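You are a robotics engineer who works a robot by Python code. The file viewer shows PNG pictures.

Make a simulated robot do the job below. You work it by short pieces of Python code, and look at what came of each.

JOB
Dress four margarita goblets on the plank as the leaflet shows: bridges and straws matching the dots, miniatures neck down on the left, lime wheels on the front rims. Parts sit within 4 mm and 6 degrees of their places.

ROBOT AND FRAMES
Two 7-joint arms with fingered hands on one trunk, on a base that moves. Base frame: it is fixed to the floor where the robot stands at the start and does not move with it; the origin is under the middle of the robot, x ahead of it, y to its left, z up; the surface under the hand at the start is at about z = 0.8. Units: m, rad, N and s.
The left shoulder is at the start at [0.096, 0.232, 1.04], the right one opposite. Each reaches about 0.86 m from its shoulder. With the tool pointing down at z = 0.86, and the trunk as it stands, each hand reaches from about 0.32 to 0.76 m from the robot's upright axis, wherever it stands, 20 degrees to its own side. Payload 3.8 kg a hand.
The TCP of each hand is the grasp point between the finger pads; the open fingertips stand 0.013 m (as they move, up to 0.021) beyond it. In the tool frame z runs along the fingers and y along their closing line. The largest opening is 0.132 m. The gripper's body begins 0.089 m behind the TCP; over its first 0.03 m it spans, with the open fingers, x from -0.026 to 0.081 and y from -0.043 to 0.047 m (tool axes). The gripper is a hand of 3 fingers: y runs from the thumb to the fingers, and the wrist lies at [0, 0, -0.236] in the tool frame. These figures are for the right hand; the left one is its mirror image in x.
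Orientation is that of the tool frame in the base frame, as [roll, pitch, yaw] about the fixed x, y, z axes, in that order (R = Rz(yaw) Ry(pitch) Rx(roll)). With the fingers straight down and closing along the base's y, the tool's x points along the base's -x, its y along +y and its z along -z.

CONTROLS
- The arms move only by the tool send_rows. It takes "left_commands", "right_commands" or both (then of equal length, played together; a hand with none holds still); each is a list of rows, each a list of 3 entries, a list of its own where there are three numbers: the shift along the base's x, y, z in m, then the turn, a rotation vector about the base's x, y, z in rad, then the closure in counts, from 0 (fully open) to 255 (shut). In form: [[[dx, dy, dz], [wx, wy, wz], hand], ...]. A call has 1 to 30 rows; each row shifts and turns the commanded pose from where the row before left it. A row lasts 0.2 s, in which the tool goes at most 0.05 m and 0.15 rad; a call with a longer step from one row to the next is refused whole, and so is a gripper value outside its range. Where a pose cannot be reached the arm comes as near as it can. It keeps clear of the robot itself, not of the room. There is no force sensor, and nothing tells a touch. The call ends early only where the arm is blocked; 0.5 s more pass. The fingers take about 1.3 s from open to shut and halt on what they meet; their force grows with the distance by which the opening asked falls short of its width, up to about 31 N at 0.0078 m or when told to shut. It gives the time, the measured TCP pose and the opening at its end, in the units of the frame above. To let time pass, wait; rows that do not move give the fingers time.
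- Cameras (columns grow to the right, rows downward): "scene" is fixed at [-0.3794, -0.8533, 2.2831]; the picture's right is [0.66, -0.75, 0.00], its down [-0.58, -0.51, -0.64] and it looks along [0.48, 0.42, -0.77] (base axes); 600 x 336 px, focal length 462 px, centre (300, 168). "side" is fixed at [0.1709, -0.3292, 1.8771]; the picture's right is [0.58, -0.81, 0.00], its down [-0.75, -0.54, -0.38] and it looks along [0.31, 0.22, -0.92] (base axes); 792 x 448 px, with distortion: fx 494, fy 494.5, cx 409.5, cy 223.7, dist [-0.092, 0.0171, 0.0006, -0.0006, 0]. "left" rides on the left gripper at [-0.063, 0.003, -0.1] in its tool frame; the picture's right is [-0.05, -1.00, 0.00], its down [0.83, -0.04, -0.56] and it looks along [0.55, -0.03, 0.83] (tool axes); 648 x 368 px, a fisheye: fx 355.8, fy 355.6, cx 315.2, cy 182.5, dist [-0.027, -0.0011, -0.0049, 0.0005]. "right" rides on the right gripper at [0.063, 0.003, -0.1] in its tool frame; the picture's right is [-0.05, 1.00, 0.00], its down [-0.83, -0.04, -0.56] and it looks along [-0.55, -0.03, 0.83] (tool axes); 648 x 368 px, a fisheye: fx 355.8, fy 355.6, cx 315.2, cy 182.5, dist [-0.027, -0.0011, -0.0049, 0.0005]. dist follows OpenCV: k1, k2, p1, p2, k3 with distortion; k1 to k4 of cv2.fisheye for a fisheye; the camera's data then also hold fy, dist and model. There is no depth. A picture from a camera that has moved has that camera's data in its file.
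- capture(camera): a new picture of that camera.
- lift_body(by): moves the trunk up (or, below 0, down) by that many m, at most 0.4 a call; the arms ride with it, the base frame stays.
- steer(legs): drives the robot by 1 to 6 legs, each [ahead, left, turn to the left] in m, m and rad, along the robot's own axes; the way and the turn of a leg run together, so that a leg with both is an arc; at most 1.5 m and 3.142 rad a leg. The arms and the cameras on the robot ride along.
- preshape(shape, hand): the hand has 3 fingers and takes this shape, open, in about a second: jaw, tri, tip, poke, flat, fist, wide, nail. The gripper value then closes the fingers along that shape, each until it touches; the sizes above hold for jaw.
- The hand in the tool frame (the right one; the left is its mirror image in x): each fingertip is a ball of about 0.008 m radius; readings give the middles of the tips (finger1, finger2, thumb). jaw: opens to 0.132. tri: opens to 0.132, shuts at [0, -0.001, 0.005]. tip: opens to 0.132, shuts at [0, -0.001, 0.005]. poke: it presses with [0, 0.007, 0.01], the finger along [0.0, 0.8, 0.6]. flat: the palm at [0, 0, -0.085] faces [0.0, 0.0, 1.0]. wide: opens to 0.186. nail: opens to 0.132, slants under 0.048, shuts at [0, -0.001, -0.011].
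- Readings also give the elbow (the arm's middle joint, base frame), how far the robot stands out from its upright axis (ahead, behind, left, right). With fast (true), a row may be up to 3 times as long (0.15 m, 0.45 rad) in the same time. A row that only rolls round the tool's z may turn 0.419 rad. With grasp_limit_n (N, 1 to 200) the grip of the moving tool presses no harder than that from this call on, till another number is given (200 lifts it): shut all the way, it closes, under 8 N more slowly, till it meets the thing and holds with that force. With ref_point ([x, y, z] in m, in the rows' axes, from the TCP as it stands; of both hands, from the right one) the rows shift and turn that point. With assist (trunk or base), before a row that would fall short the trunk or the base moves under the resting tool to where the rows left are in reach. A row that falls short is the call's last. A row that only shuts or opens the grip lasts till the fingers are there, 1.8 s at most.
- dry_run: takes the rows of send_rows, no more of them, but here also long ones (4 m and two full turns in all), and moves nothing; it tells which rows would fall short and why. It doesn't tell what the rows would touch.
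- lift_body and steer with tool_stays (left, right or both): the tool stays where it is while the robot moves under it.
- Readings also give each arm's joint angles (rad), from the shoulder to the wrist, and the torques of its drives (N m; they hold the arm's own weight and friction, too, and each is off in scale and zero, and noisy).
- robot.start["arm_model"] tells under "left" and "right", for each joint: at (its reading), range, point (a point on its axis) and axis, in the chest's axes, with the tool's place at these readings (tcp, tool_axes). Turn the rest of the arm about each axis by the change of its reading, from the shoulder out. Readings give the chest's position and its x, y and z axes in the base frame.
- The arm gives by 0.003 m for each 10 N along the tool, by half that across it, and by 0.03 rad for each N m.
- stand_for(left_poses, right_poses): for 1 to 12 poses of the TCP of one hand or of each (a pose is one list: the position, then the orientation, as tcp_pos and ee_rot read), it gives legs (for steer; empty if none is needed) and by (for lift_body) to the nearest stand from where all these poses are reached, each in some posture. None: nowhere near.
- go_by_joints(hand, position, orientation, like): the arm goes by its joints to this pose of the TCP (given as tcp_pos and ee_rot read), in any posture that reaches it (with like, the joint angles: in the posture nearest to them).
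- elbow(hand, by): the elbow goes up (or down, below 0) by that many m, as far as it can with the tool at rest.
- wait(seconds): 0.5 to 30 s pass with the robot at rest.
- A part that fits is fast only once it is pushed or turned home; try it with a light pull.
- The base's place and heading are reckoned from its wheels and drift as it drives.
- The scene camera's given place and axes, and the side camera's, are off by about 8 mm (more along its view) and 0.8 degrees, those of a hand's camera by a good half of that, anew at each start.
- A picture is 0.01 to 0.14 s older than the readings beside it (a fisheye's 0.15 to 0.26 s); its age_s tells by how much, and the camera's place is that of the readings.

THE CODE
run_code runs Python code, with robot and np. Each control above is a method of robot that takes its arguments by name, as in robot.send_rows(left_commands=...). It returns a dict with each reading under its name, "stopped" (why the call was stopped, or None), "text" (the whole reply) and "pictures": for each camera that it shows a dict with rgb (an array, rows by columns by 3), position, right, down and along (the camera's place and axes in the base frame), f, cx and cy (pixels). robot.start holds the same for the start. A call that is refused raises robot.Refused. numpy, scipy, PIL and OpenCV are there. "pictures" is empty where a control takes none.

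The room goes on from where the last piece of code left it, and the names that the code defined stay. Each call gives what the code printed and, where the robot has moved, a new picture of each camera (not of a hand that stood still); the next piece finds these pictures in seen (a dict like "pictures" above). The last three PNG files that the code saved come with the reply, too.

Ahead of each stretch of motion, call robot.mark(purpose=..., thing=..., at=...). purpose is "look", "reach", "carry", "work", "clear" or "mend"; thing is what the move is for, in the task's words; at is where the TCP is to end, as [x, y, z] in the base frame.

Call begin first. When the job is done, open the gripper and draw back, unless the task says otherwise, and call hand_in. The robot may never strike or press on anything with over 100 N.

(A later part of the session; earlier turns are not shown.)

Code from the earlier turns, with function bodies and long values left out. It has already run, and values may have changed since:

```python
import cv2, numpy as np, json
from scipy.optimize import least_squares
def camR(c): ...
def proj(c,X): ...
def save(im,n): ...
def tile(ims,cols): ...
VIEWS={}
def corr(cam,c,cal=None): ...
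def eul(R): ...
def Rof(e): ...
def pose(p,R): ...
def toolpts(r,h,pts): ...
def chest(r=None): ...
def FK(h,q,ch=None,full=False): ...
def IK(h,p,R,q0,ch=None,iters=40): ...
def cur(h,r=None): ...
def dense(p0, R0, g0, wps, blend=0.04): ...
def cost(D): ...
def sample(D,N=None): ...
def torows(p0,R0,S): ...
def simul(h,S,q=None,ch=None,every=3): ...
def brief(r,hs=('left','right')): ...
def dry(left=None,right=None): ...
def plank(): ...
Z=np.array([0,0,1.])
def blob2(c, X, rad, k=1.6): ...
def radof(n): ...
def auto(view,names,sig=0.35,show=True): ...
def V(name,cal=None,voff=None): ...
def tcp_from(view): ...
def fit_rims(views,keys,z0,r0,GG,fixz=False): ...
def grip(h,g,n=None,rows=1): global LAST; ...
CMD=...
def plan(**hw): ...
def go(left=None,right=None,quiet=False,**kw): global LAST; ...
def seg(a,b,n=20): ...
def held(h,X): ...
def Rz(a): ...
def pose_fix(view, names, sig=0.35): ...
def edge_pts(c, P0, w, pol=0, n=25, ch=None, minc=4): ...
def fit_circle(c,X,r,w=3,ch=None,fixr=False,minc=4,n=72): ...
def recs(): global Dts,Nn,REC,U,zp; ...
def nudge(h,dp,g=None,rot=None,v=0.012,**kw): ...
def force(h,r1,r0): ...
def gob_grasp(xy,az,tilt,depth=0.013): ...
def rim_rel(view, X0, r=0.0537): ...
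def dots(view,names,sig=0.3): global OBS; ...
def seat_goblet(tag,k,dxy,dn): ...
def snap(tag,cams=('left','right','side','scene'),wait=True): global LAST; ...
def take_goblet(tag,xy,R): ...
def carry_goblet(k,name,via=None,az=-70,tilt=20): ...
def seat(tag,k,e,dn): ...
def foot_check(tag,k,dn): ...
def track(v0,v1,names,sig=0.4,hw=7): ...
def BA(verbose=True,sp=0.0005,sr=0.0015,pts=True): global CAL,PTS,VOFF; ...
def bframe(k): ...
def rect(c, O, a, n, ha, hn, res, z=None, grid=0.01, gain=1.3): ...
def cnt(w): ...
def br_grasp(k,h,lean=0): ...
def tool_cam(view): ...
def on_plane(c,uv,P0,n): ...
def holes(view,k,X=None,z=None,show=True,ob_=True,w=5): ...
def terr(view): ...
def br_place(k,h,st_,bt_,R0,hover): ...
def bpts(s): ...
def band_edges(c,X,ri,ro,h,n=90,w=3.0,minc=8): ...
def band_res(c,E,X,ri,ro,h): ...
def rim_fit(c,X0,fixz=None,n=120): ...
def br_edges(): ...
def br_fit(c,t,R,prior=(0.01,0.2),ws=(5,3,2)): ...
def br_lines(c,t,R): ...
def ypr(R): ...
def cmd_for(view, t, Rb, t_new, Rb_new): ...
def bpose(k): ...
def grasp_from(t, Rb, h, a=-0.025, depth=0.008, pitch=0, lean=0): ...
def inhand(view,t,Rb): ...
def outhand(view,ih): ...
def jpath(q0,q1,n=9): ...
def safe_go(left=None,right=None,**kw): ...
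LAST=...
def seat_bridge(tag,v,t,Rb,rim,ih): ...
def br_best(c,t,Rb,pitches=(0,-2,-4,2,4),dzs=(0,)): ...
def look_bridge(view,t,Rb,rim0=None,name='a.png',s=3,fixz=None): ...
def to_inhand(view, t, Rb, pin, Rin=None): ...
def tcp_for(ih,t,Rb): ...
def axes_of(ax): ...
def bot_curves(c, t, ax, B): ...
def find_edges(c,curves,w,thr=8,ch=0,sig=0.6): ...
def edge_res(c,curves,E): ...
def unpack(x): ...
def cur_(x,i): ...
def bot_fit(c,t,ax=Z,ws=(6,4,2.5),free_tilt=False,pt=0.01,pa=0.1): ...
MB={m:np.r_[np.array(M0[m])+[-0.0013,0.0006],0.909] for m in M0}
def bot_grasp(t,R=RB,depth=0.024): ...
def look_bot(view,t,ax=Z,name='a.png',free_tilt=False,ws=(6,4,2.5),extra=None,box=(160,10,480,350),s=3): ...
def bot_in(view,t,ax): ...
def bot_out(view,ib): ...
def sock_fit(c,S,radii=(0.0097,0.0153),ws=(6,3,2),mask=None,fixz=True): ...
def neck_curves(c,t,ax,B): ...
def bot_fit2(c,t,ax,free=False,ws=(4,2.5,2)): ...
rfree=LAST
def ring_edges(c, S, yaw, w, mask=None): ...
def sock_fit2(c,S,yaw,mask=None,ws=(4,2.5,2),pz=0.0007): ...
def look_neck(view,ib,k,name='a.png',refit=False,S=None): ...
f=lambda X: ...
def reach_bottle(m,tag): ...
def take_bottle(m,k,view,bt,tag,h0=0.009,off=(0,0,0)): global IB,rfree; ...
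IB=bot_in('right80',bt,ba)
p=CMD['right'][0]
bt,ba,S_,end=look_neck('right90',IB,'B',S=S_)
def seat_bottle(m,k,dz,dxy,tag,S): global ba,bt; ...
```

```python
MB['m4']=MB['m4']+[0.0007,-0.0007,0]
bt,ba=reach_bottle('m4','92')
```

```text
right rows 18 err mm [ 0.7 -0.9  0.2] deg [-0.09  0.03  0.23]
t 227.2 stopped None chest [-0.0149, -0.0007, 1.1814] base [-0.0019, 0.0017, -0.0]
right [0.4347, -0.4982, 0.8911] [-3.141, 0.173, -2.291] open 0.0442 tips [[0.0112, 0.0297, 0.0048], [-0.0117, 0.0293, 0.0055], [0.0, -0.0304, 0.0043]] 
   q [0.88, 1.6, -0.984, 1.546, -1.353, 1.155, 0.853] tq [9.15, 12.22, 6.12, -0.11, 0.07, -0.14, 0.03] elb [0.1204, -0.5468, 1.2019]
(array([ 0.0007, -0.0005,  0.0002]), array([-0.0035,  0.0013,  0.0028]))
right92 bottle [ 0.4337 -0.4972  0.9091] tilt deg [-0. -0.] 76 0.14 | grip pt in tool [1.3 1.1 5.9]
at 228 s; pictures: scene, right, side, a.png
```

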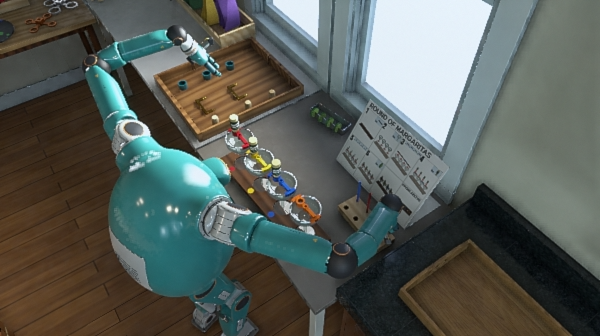

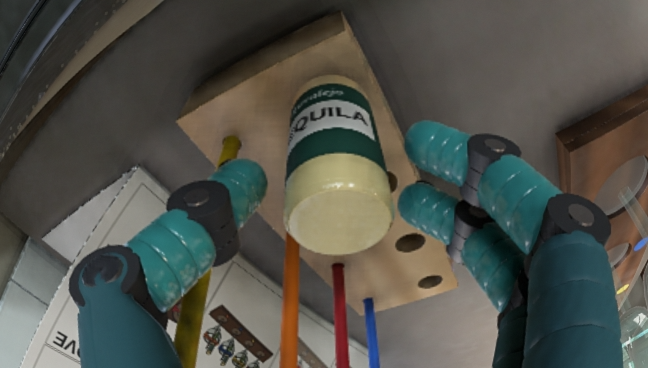

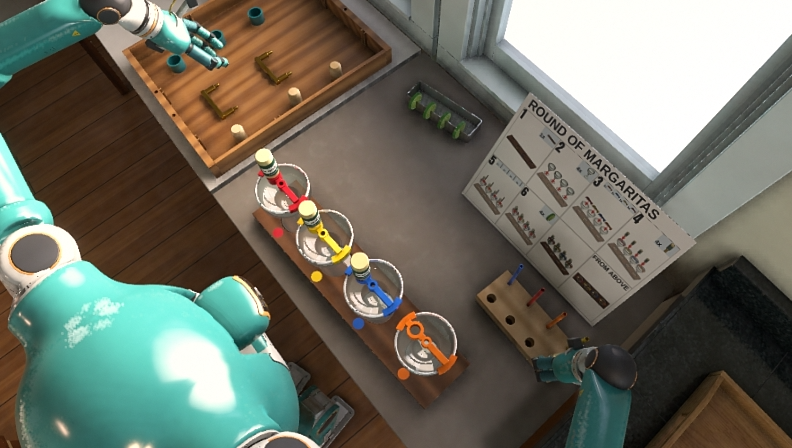

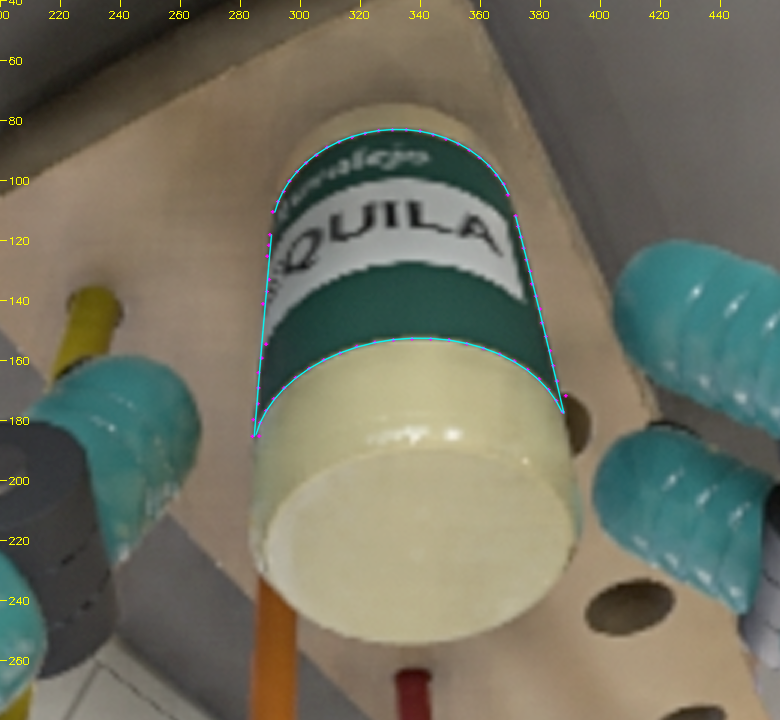

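```python
bt,ba,S_,end=take_bottle('m4','O','right92',bt,'93',h0=0.009,off=(0.0,-0.001,0))
```

```text
right rows 1 err mm [ 0.8 -0.9  0.4] deg [-0.09  0.03  0.23]
t 230.1 stopped None chest [-0.0149, -0.0007, 1.1814] base [-0.0019, 0.0017, -0.0]
right [0.4347, -0.4991, 0.8911] [-3.141, 0.173, -2.291] open 0.0257 tips [[0.0114, 0.0209, 0.0053], [-0.0123, 0.0218, 0.005], [0.0002, -0.0218, 0.005]] 
   q [0.88, 1.6, -0.984, 1.545, -1.349, 1.157, 0.85] tq [9.38, 11.65, 6.15, -0.55, 0.05, -0.11, -0.01] elb [0.1204, -0.5468, 1.2019]
right rows 15 err mm [ 0.3 -0.3  2.7] deg [ 0.15  0.15 -0.15]
t 233.6 stopped None chest [-0.0127, -0.0009, 1.1785] base [-0.0019, 0.0017, -0.0]
right [0.3125, -0.2459, 1.0825] [3.126, 0.154, -2.213] open 0.0249 tips [[0.0129, 0.0196, 0.0051], [-0.0115, 0.0207, 0.0055], [-0.0009, -0.0198, 0.004]] 
   q [1.349, 1.611, -0.737, 2.347, -1.168, 1.553, 1.777] tq [8.0, 4.73, 4.79, -2.25, -0.12, -0.19, -0.03] elb [0.1429, -0.529, 1.2626]
(array([0.0005, 0.0009, 0.0016]), array([ 0.0017,  0.003 , -0.0021]))
right93 bottle [ 0.3107 -0.2429  1.1007] tilt [-0.11  0.13] label moved [-0.5  0.5 -0.1] [0.2 0.8] | sock [ 0.3128 -0.2432  0.993 ] yaw 78.7 90 0.22 | end-sock mm [-1.93  0.13 11.51]
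at 234 s; pictures: scene, right, side, a.png
```

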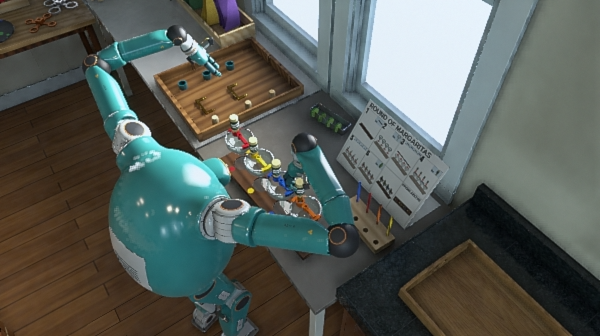

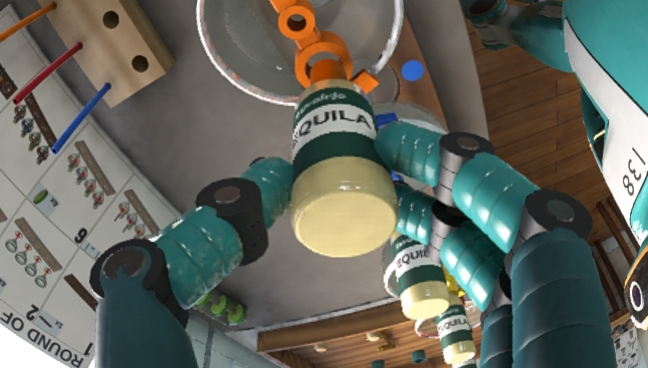

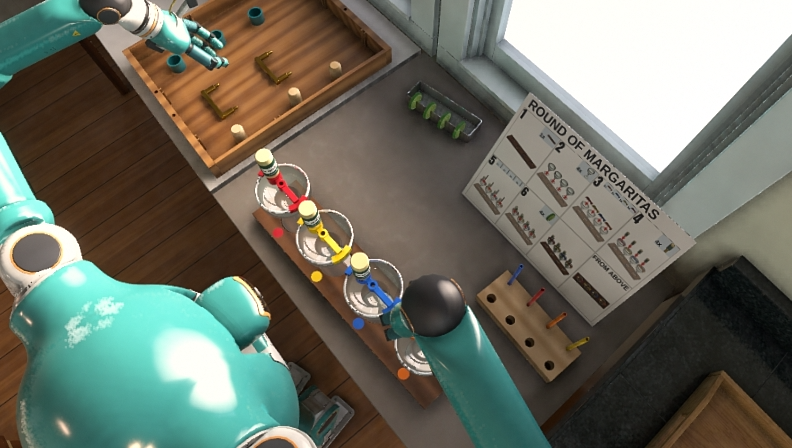

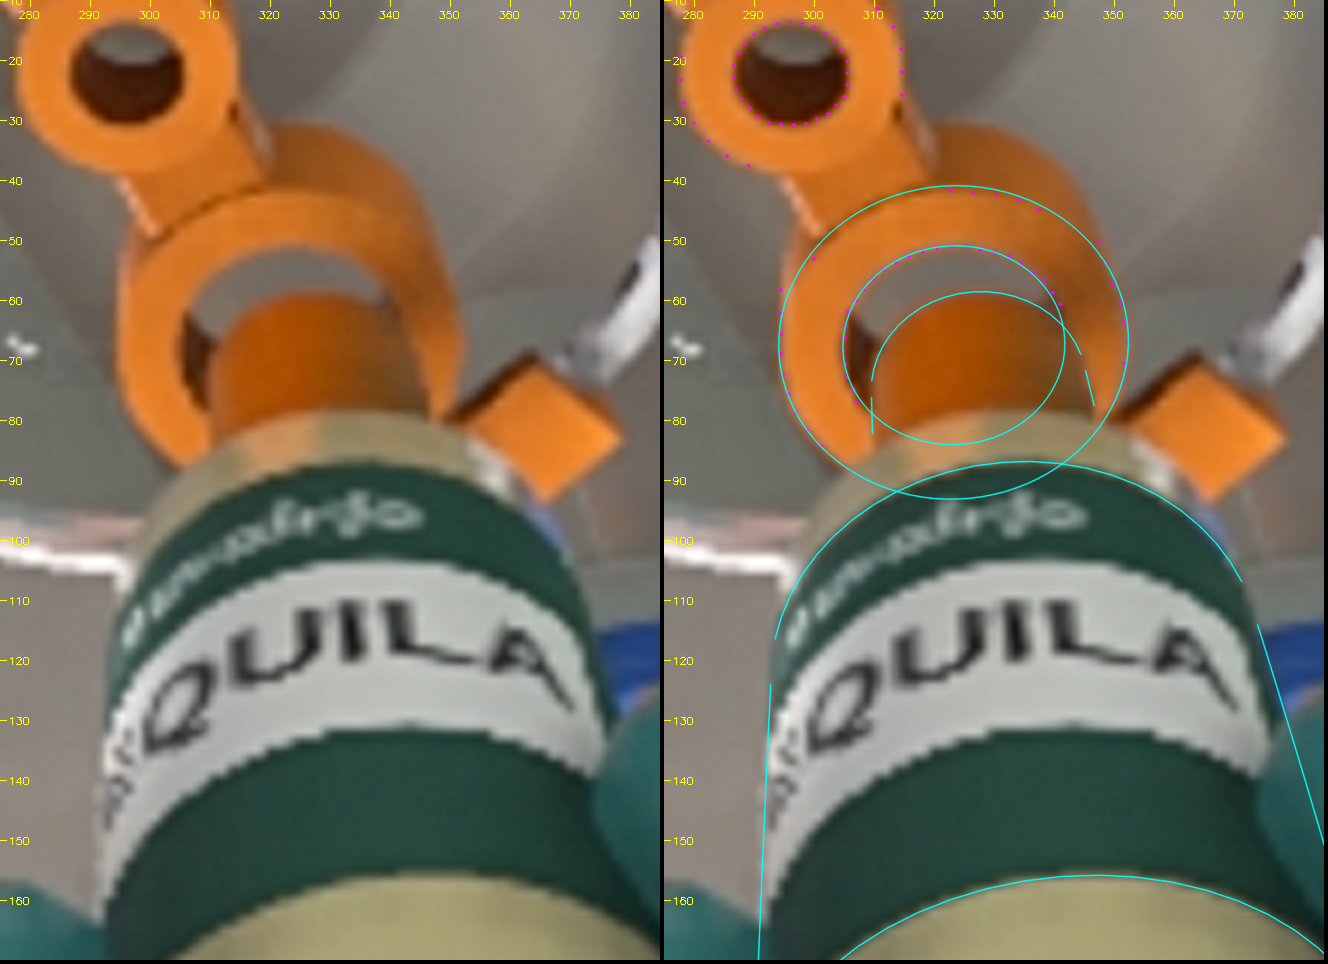

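```python
nudge('right',[0.0005,-0.0005,-0.0056],v=0.0025,quiet=True)
snap('94',('right',)); print(terr('right94'), force('right',LAST,rfree))
bt,ba,S_,end=look_neck('right94',IB,'O',S=S_)
```

```text
right rows 4 err mm [0.3 0.5 0.8] deg [ 0.06  0.22 -0.15]
(array([-0.0005,  0.0004,  0.0021]), array([ 0.0041,  0.003 , -0.0038])) [ 0.8  0.7 -2.1]
right94 bottle [ 0.3102 -0.2439  1.0955] tilt [-0.11 -0.01] label moved [ 0.2  0.3 -0.7] [0.1 0.2] | sock [ 0.311  -0.2438  0.9929] yaw 78.5 87 0.17 | end-sock mm [-0.57 -0.06  6.39]
at 236 s; pictures: scene, right, side, a.png
```

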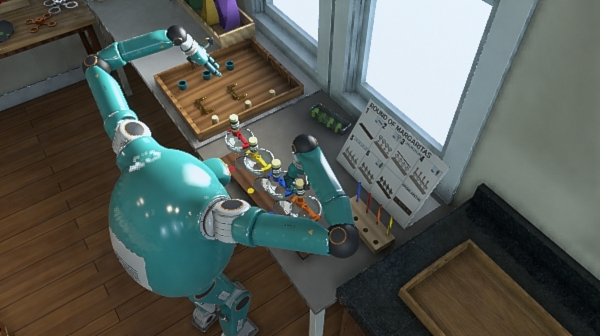

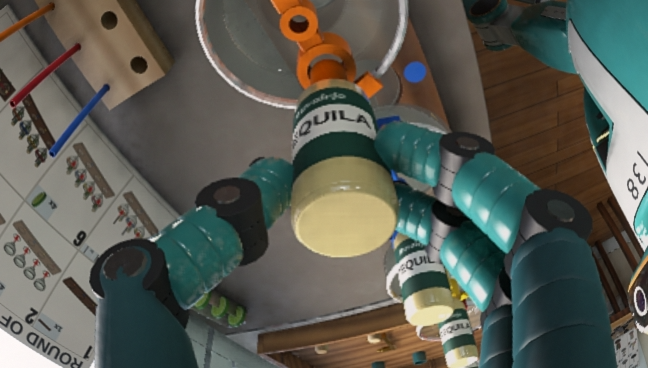

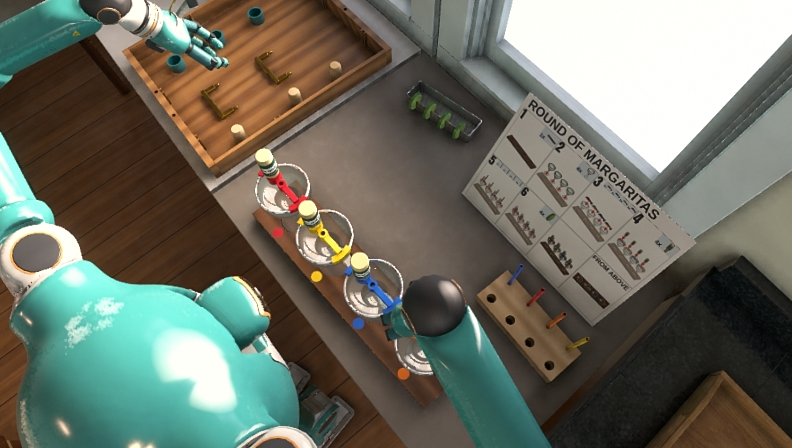

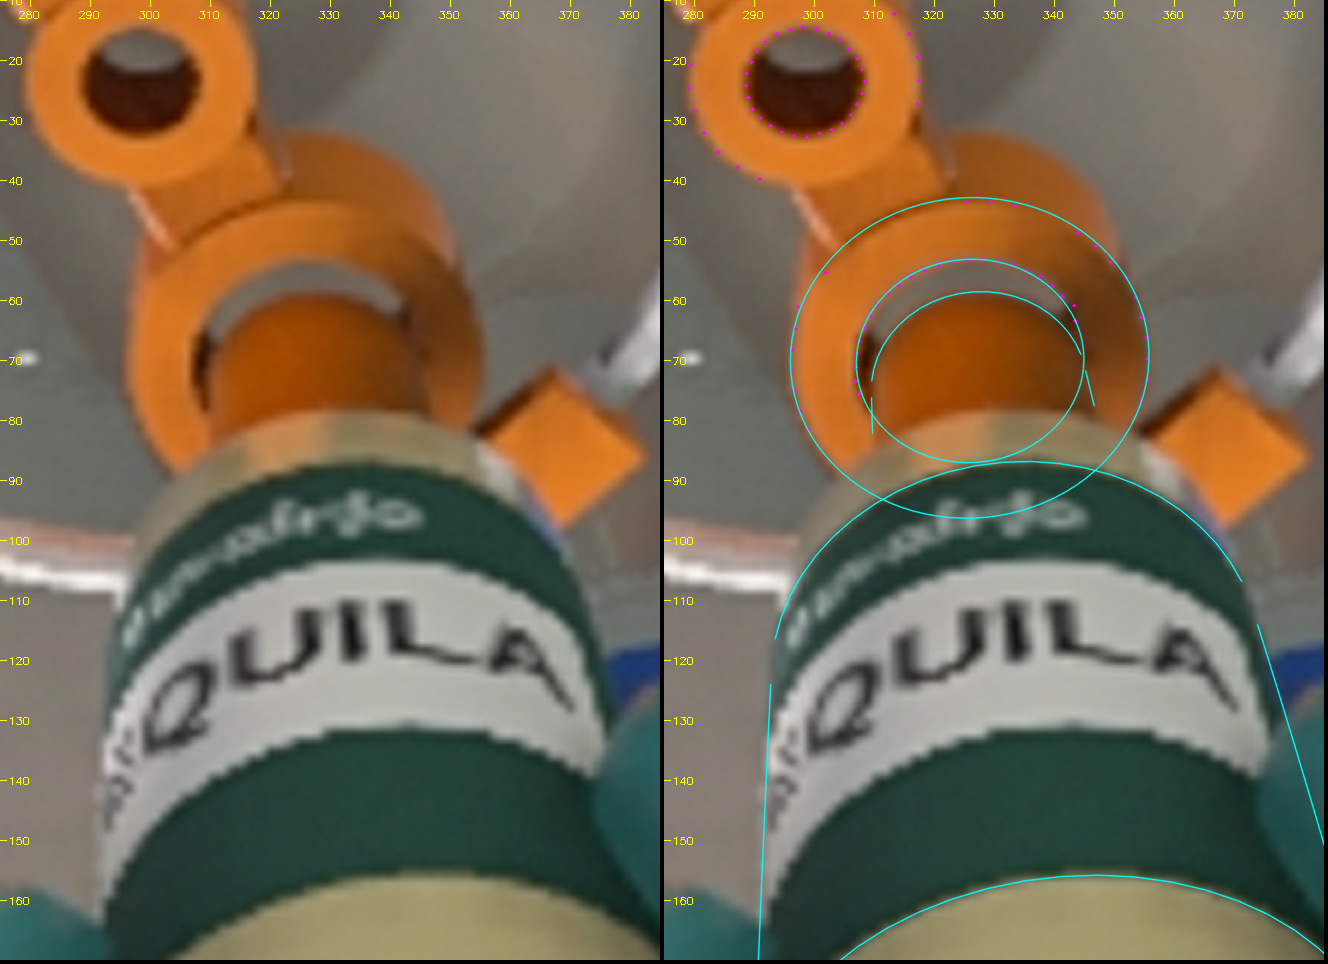

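```python
p=CMD['right'][0]; rfree=LAST
go(right=[dict(p=p+[0,-0.0006,-0.0010],v=0.001,b=0.0001),dict(p=p+[0,-0.0006,-0.0053],v=0.002)],quiet=True)
snap('95',('right',)); print(terr('right95'), force('right',LAST,rfree))
bt,ba,S_,end=look_neck('right95',IB,'O',S=S_)
```

```text
right rows 5 err mm [1.8 0.1 1.5] deg [ 0.06  0.22 -0.15]
(array([-0.0005, -0.0001,  0.0022]), array([ 0.0035,  0.0027, -0.0046])) [-0.1 -0.4  0.7]
right95 bottle [ 0.3102 -0.245   1.0903] tilt [-0.12  0.03] label moved [ 0.2  0.4 -0.9] [0.3 0.3] | sock [ 0.3122 -0.2439  0.9923] yaw 78.1 65 0.17 | end-sock mm [-1.79 -1.2   1.78]
at 237 s; pictures: scene, right, side, a.png
```

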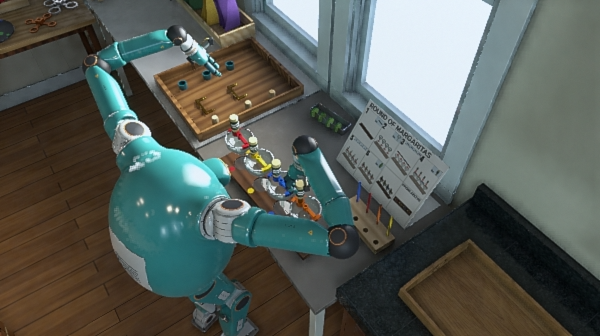

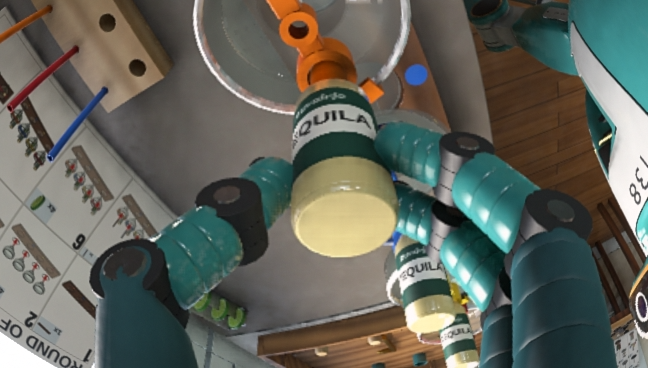

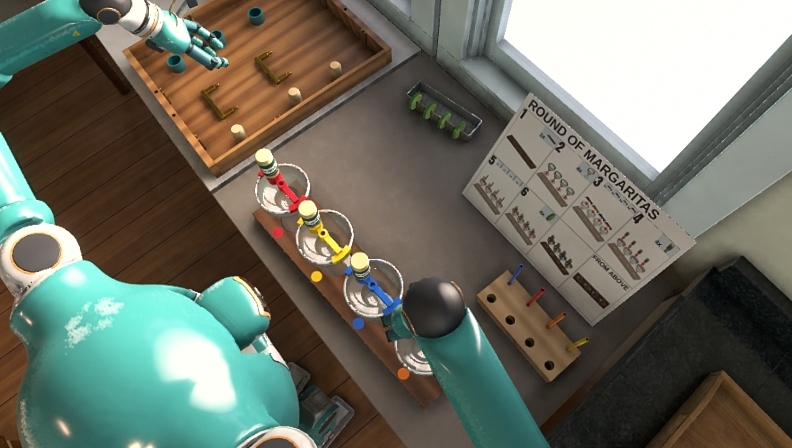

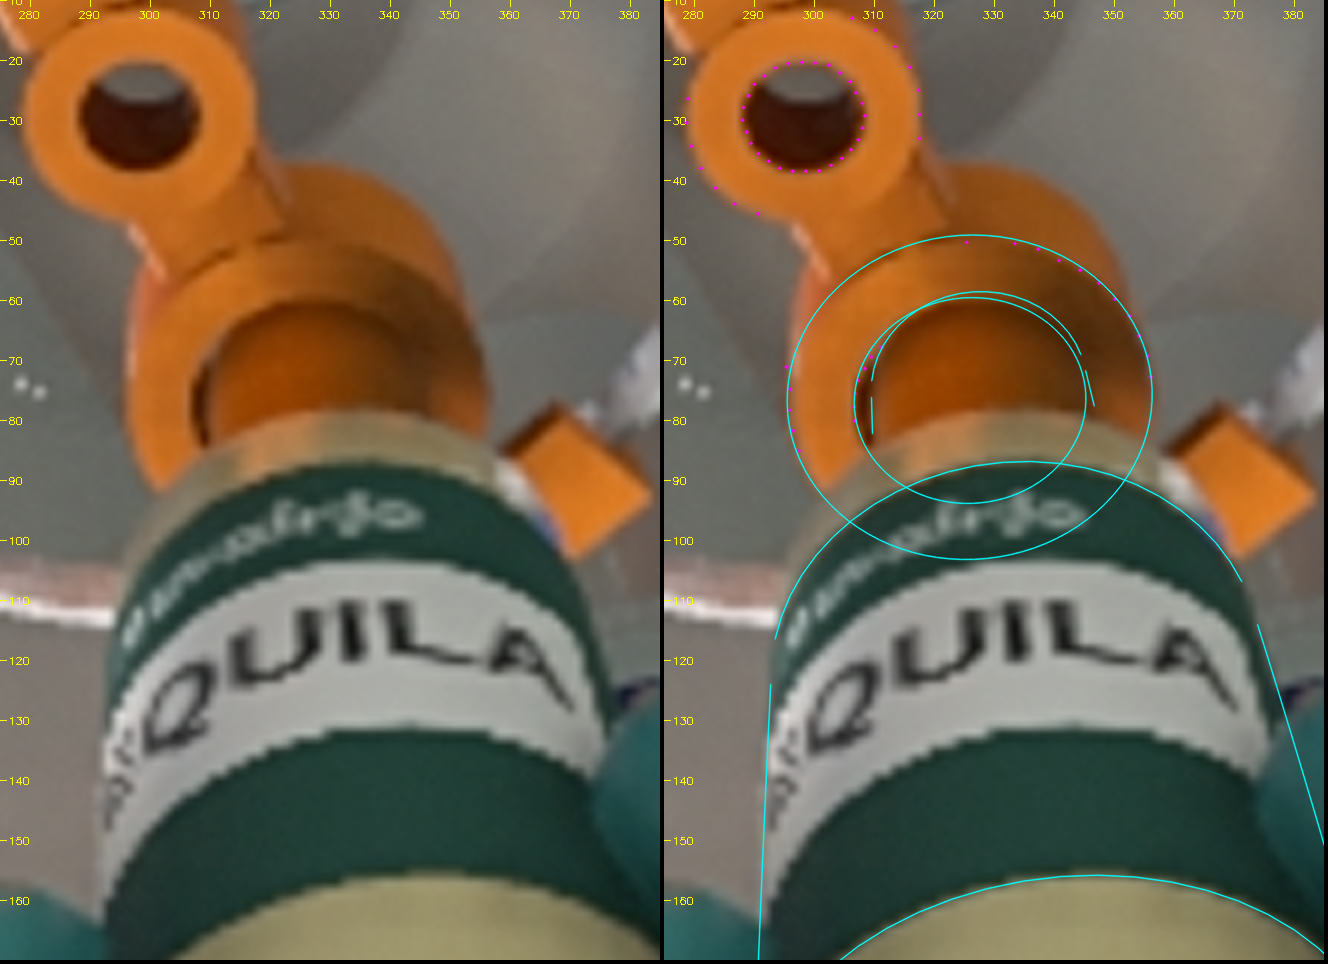

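```python
seat_bottle('m4','O',-0.0250,(0.0007,0.0002),'96',S_)
```

```text
right rows 8 err mm [ 1.4 -0.2  2.8] deg [ 0.15  0.15 -0.15]
(array([0.0013, 0.0001, 0.0041]), array([ 0.0043,  0.0013, -0.0024])) F [ 0.1 -0.1  5.8]
right96 bottle [ 0.3127 -0.2446  1.0672] tilt [-0.2  -0.02] label moved [ 0.2  0.4 -0.1] [0.3 0.6] | sock [ 0.3138 -0.2426  0.9923] yaw 78.7 42 0.13 | end-sock mm [ -0.75  -1.97 -21.29]
[ 0.313  -0.2439  1.0671] [0.1091 0.5445] 0.11985577476142685 top-sock [-0.7358 -1.3547 74.7836]
t 241.0 stopped None chest [-0.0127, -0.001, 1.1785] base [-0.0019, 0.0017, -0.0]
right [0.3148, -0.247, 1.045] [3.126, 0.152, -2.213] open 0.0438 tips [[0.0122, 0.0296, 0.0042], [-0.0117, 0.0304, 0.0045], [-0.0006, -0.0315, 0.0038]] 
   q [1.262, 1.607, -0.775, 2.382, -1.265, 1.478, 1.772] tq [8.16, 5.39, 4.99, -1.56, -0.04, -0.06, 0.0] elb [0.1454, -0.5349, 1.2476]
[ 0.3115 -0.2445  1.067 ] [0.2136 0.5814] 0.16953444285074912
right96r bottle [ 0.3115 -0.2445  1.067 ] tilt [0.21 0.58] label moved [ 0.  0. -0.] [0. 0.] | sock [ 0.3122 -0.2433  0.9924] yaw 78.7 42 0.12 | end-sock mm [ -1.    -2.22 -21.58]
at 241 s; pictures: scene, right, side, a.png
```

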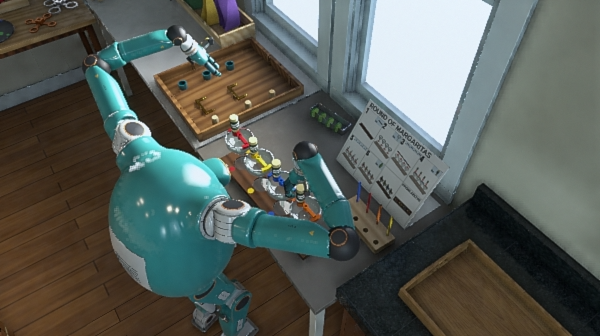

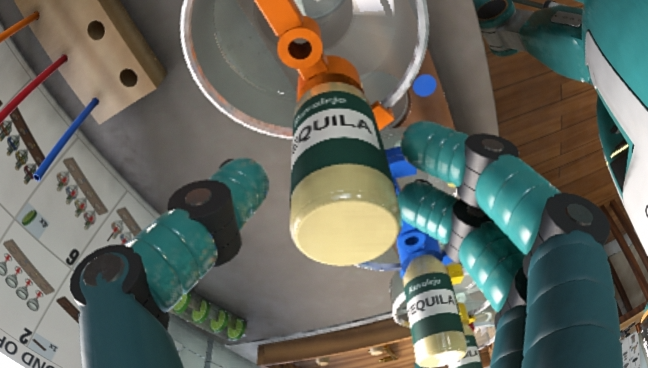

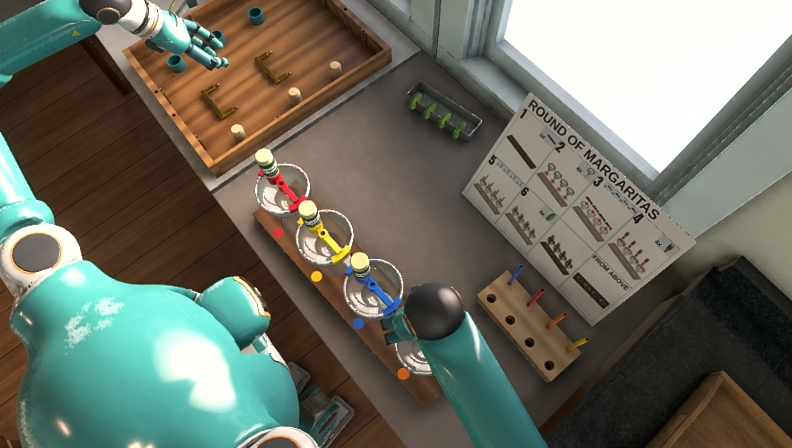

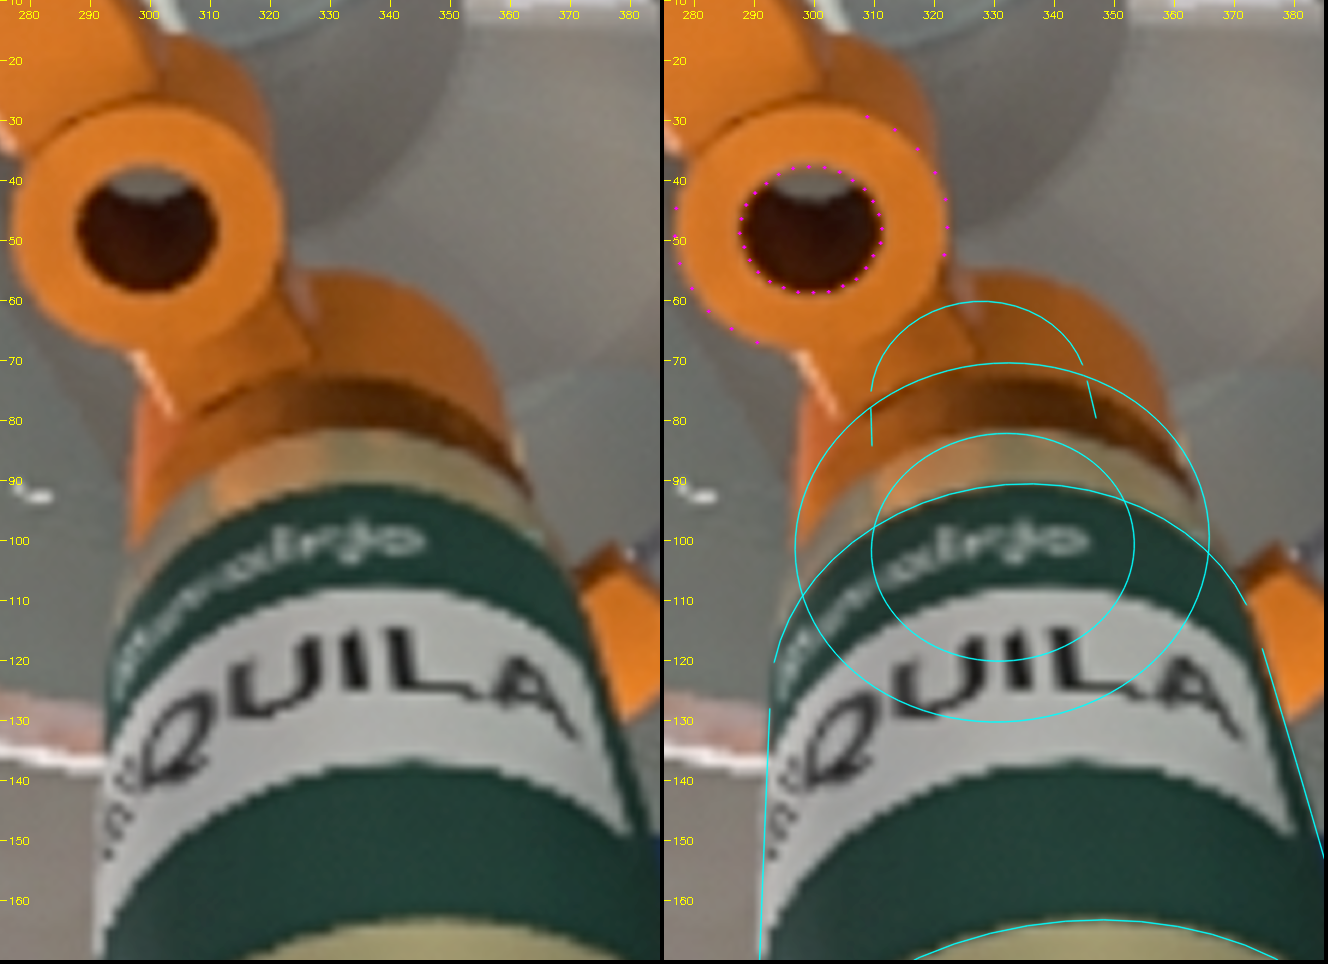

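```python
# leaflet corners from the side camera + hand views
obs={'BL':[('side58',(462,193)),('right66',(320.5,280)),('right67',(320,313)),('right76',(344,326)),('right88',(120,158))],
     'BR':[('side58',(592,325)),('right76',(27,35)),('right87',(77,104)),('right92',(137,166))],
     'TL':[('side58',(529.5,92)),('right88',(3,329))],
     'TR':[('side58',(696,242))]}
def tri2(ob,X0):
    f=lambda X:np.concatenate([proj(V(v),X[None])[0]-uv for v,uv in ob]); s=least_squares(f,X0,loss='soft_l1'); return s.x,np.round(s.fun,1)
LC={}
for k,X0 in(('BL',[0.67,-0.127,0.81]),('BR',[0.57,-0.533,0.81]),('TL',[0.81,-0.16,1.08])):
    LC[k],r=tri2(obs[k],np.array(X0)); print(k,LC[k],r)
ex=LC['BR']-LC['BL']; ey=LC['TL']-LC['BL']; print(np.linalg.norm(ex),np.linalg.norm(ey),ex@ey, proj(V('side58'),(LC['BL']+ex+ey)[None]))
def leaf(v,u0,u1,v0,v1,ppm=4000):
    W_,H_=np.linalg.norm(ex),np.linalg.norm(ey); us=np.linspace(u0,u1,int((u1-u0)*W_*ppm)); vs=np.linspace(v1,v0,int((v1-v0)*H_*ppm)); UU,VV=np.meshgrid(us,vs)
    c=V(v); P=proj(c,LC['BL']+UU.reshape(-1,1)*ex+VV.reshape(-1,1)*ey).astype(np.float32)
    im=cv2.remap(c['rgb'],P[:,0].reshape(UU.shape),P[:,1].reshape(UU.shape),cv2.INTER_CUBIC); return np.clip(255*(im/255.)**(1/1.4),0,255).astype(np.uint8)
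save(tile([leaf(v,0,1,0,0.47) for v in('right66','right93')],1),'a.png')
save(tile([leaf(v,0,1,0,0.47) for v in('right76','right87')],1),'b.png')
save(tile([leaf(v,0,1,0,0.47) for v in('right67','right92')],1),'c.png')
```

```text
BL [ 0.6687 -0.133   0.8121] [-0.1  0.  -0.  -0.1  0.1 -0.  -0.8  3.4  1.6 -1. ]
BR [ 0.5715 -0.5377  0.8056] [ 0.1 -0.  -1.1  1.2  0.6 -1.9  0.3  0. ]
TL [ 0.8095 -0.1713  1.0751] [0.7 0.5 0.4 0.3]
0.4162916478961047 0.3008417434871606 9.240728330481897e-05 [[697.0571 242.737 ]]
at 241 s; pictures: a.png, b.png, c.png
```

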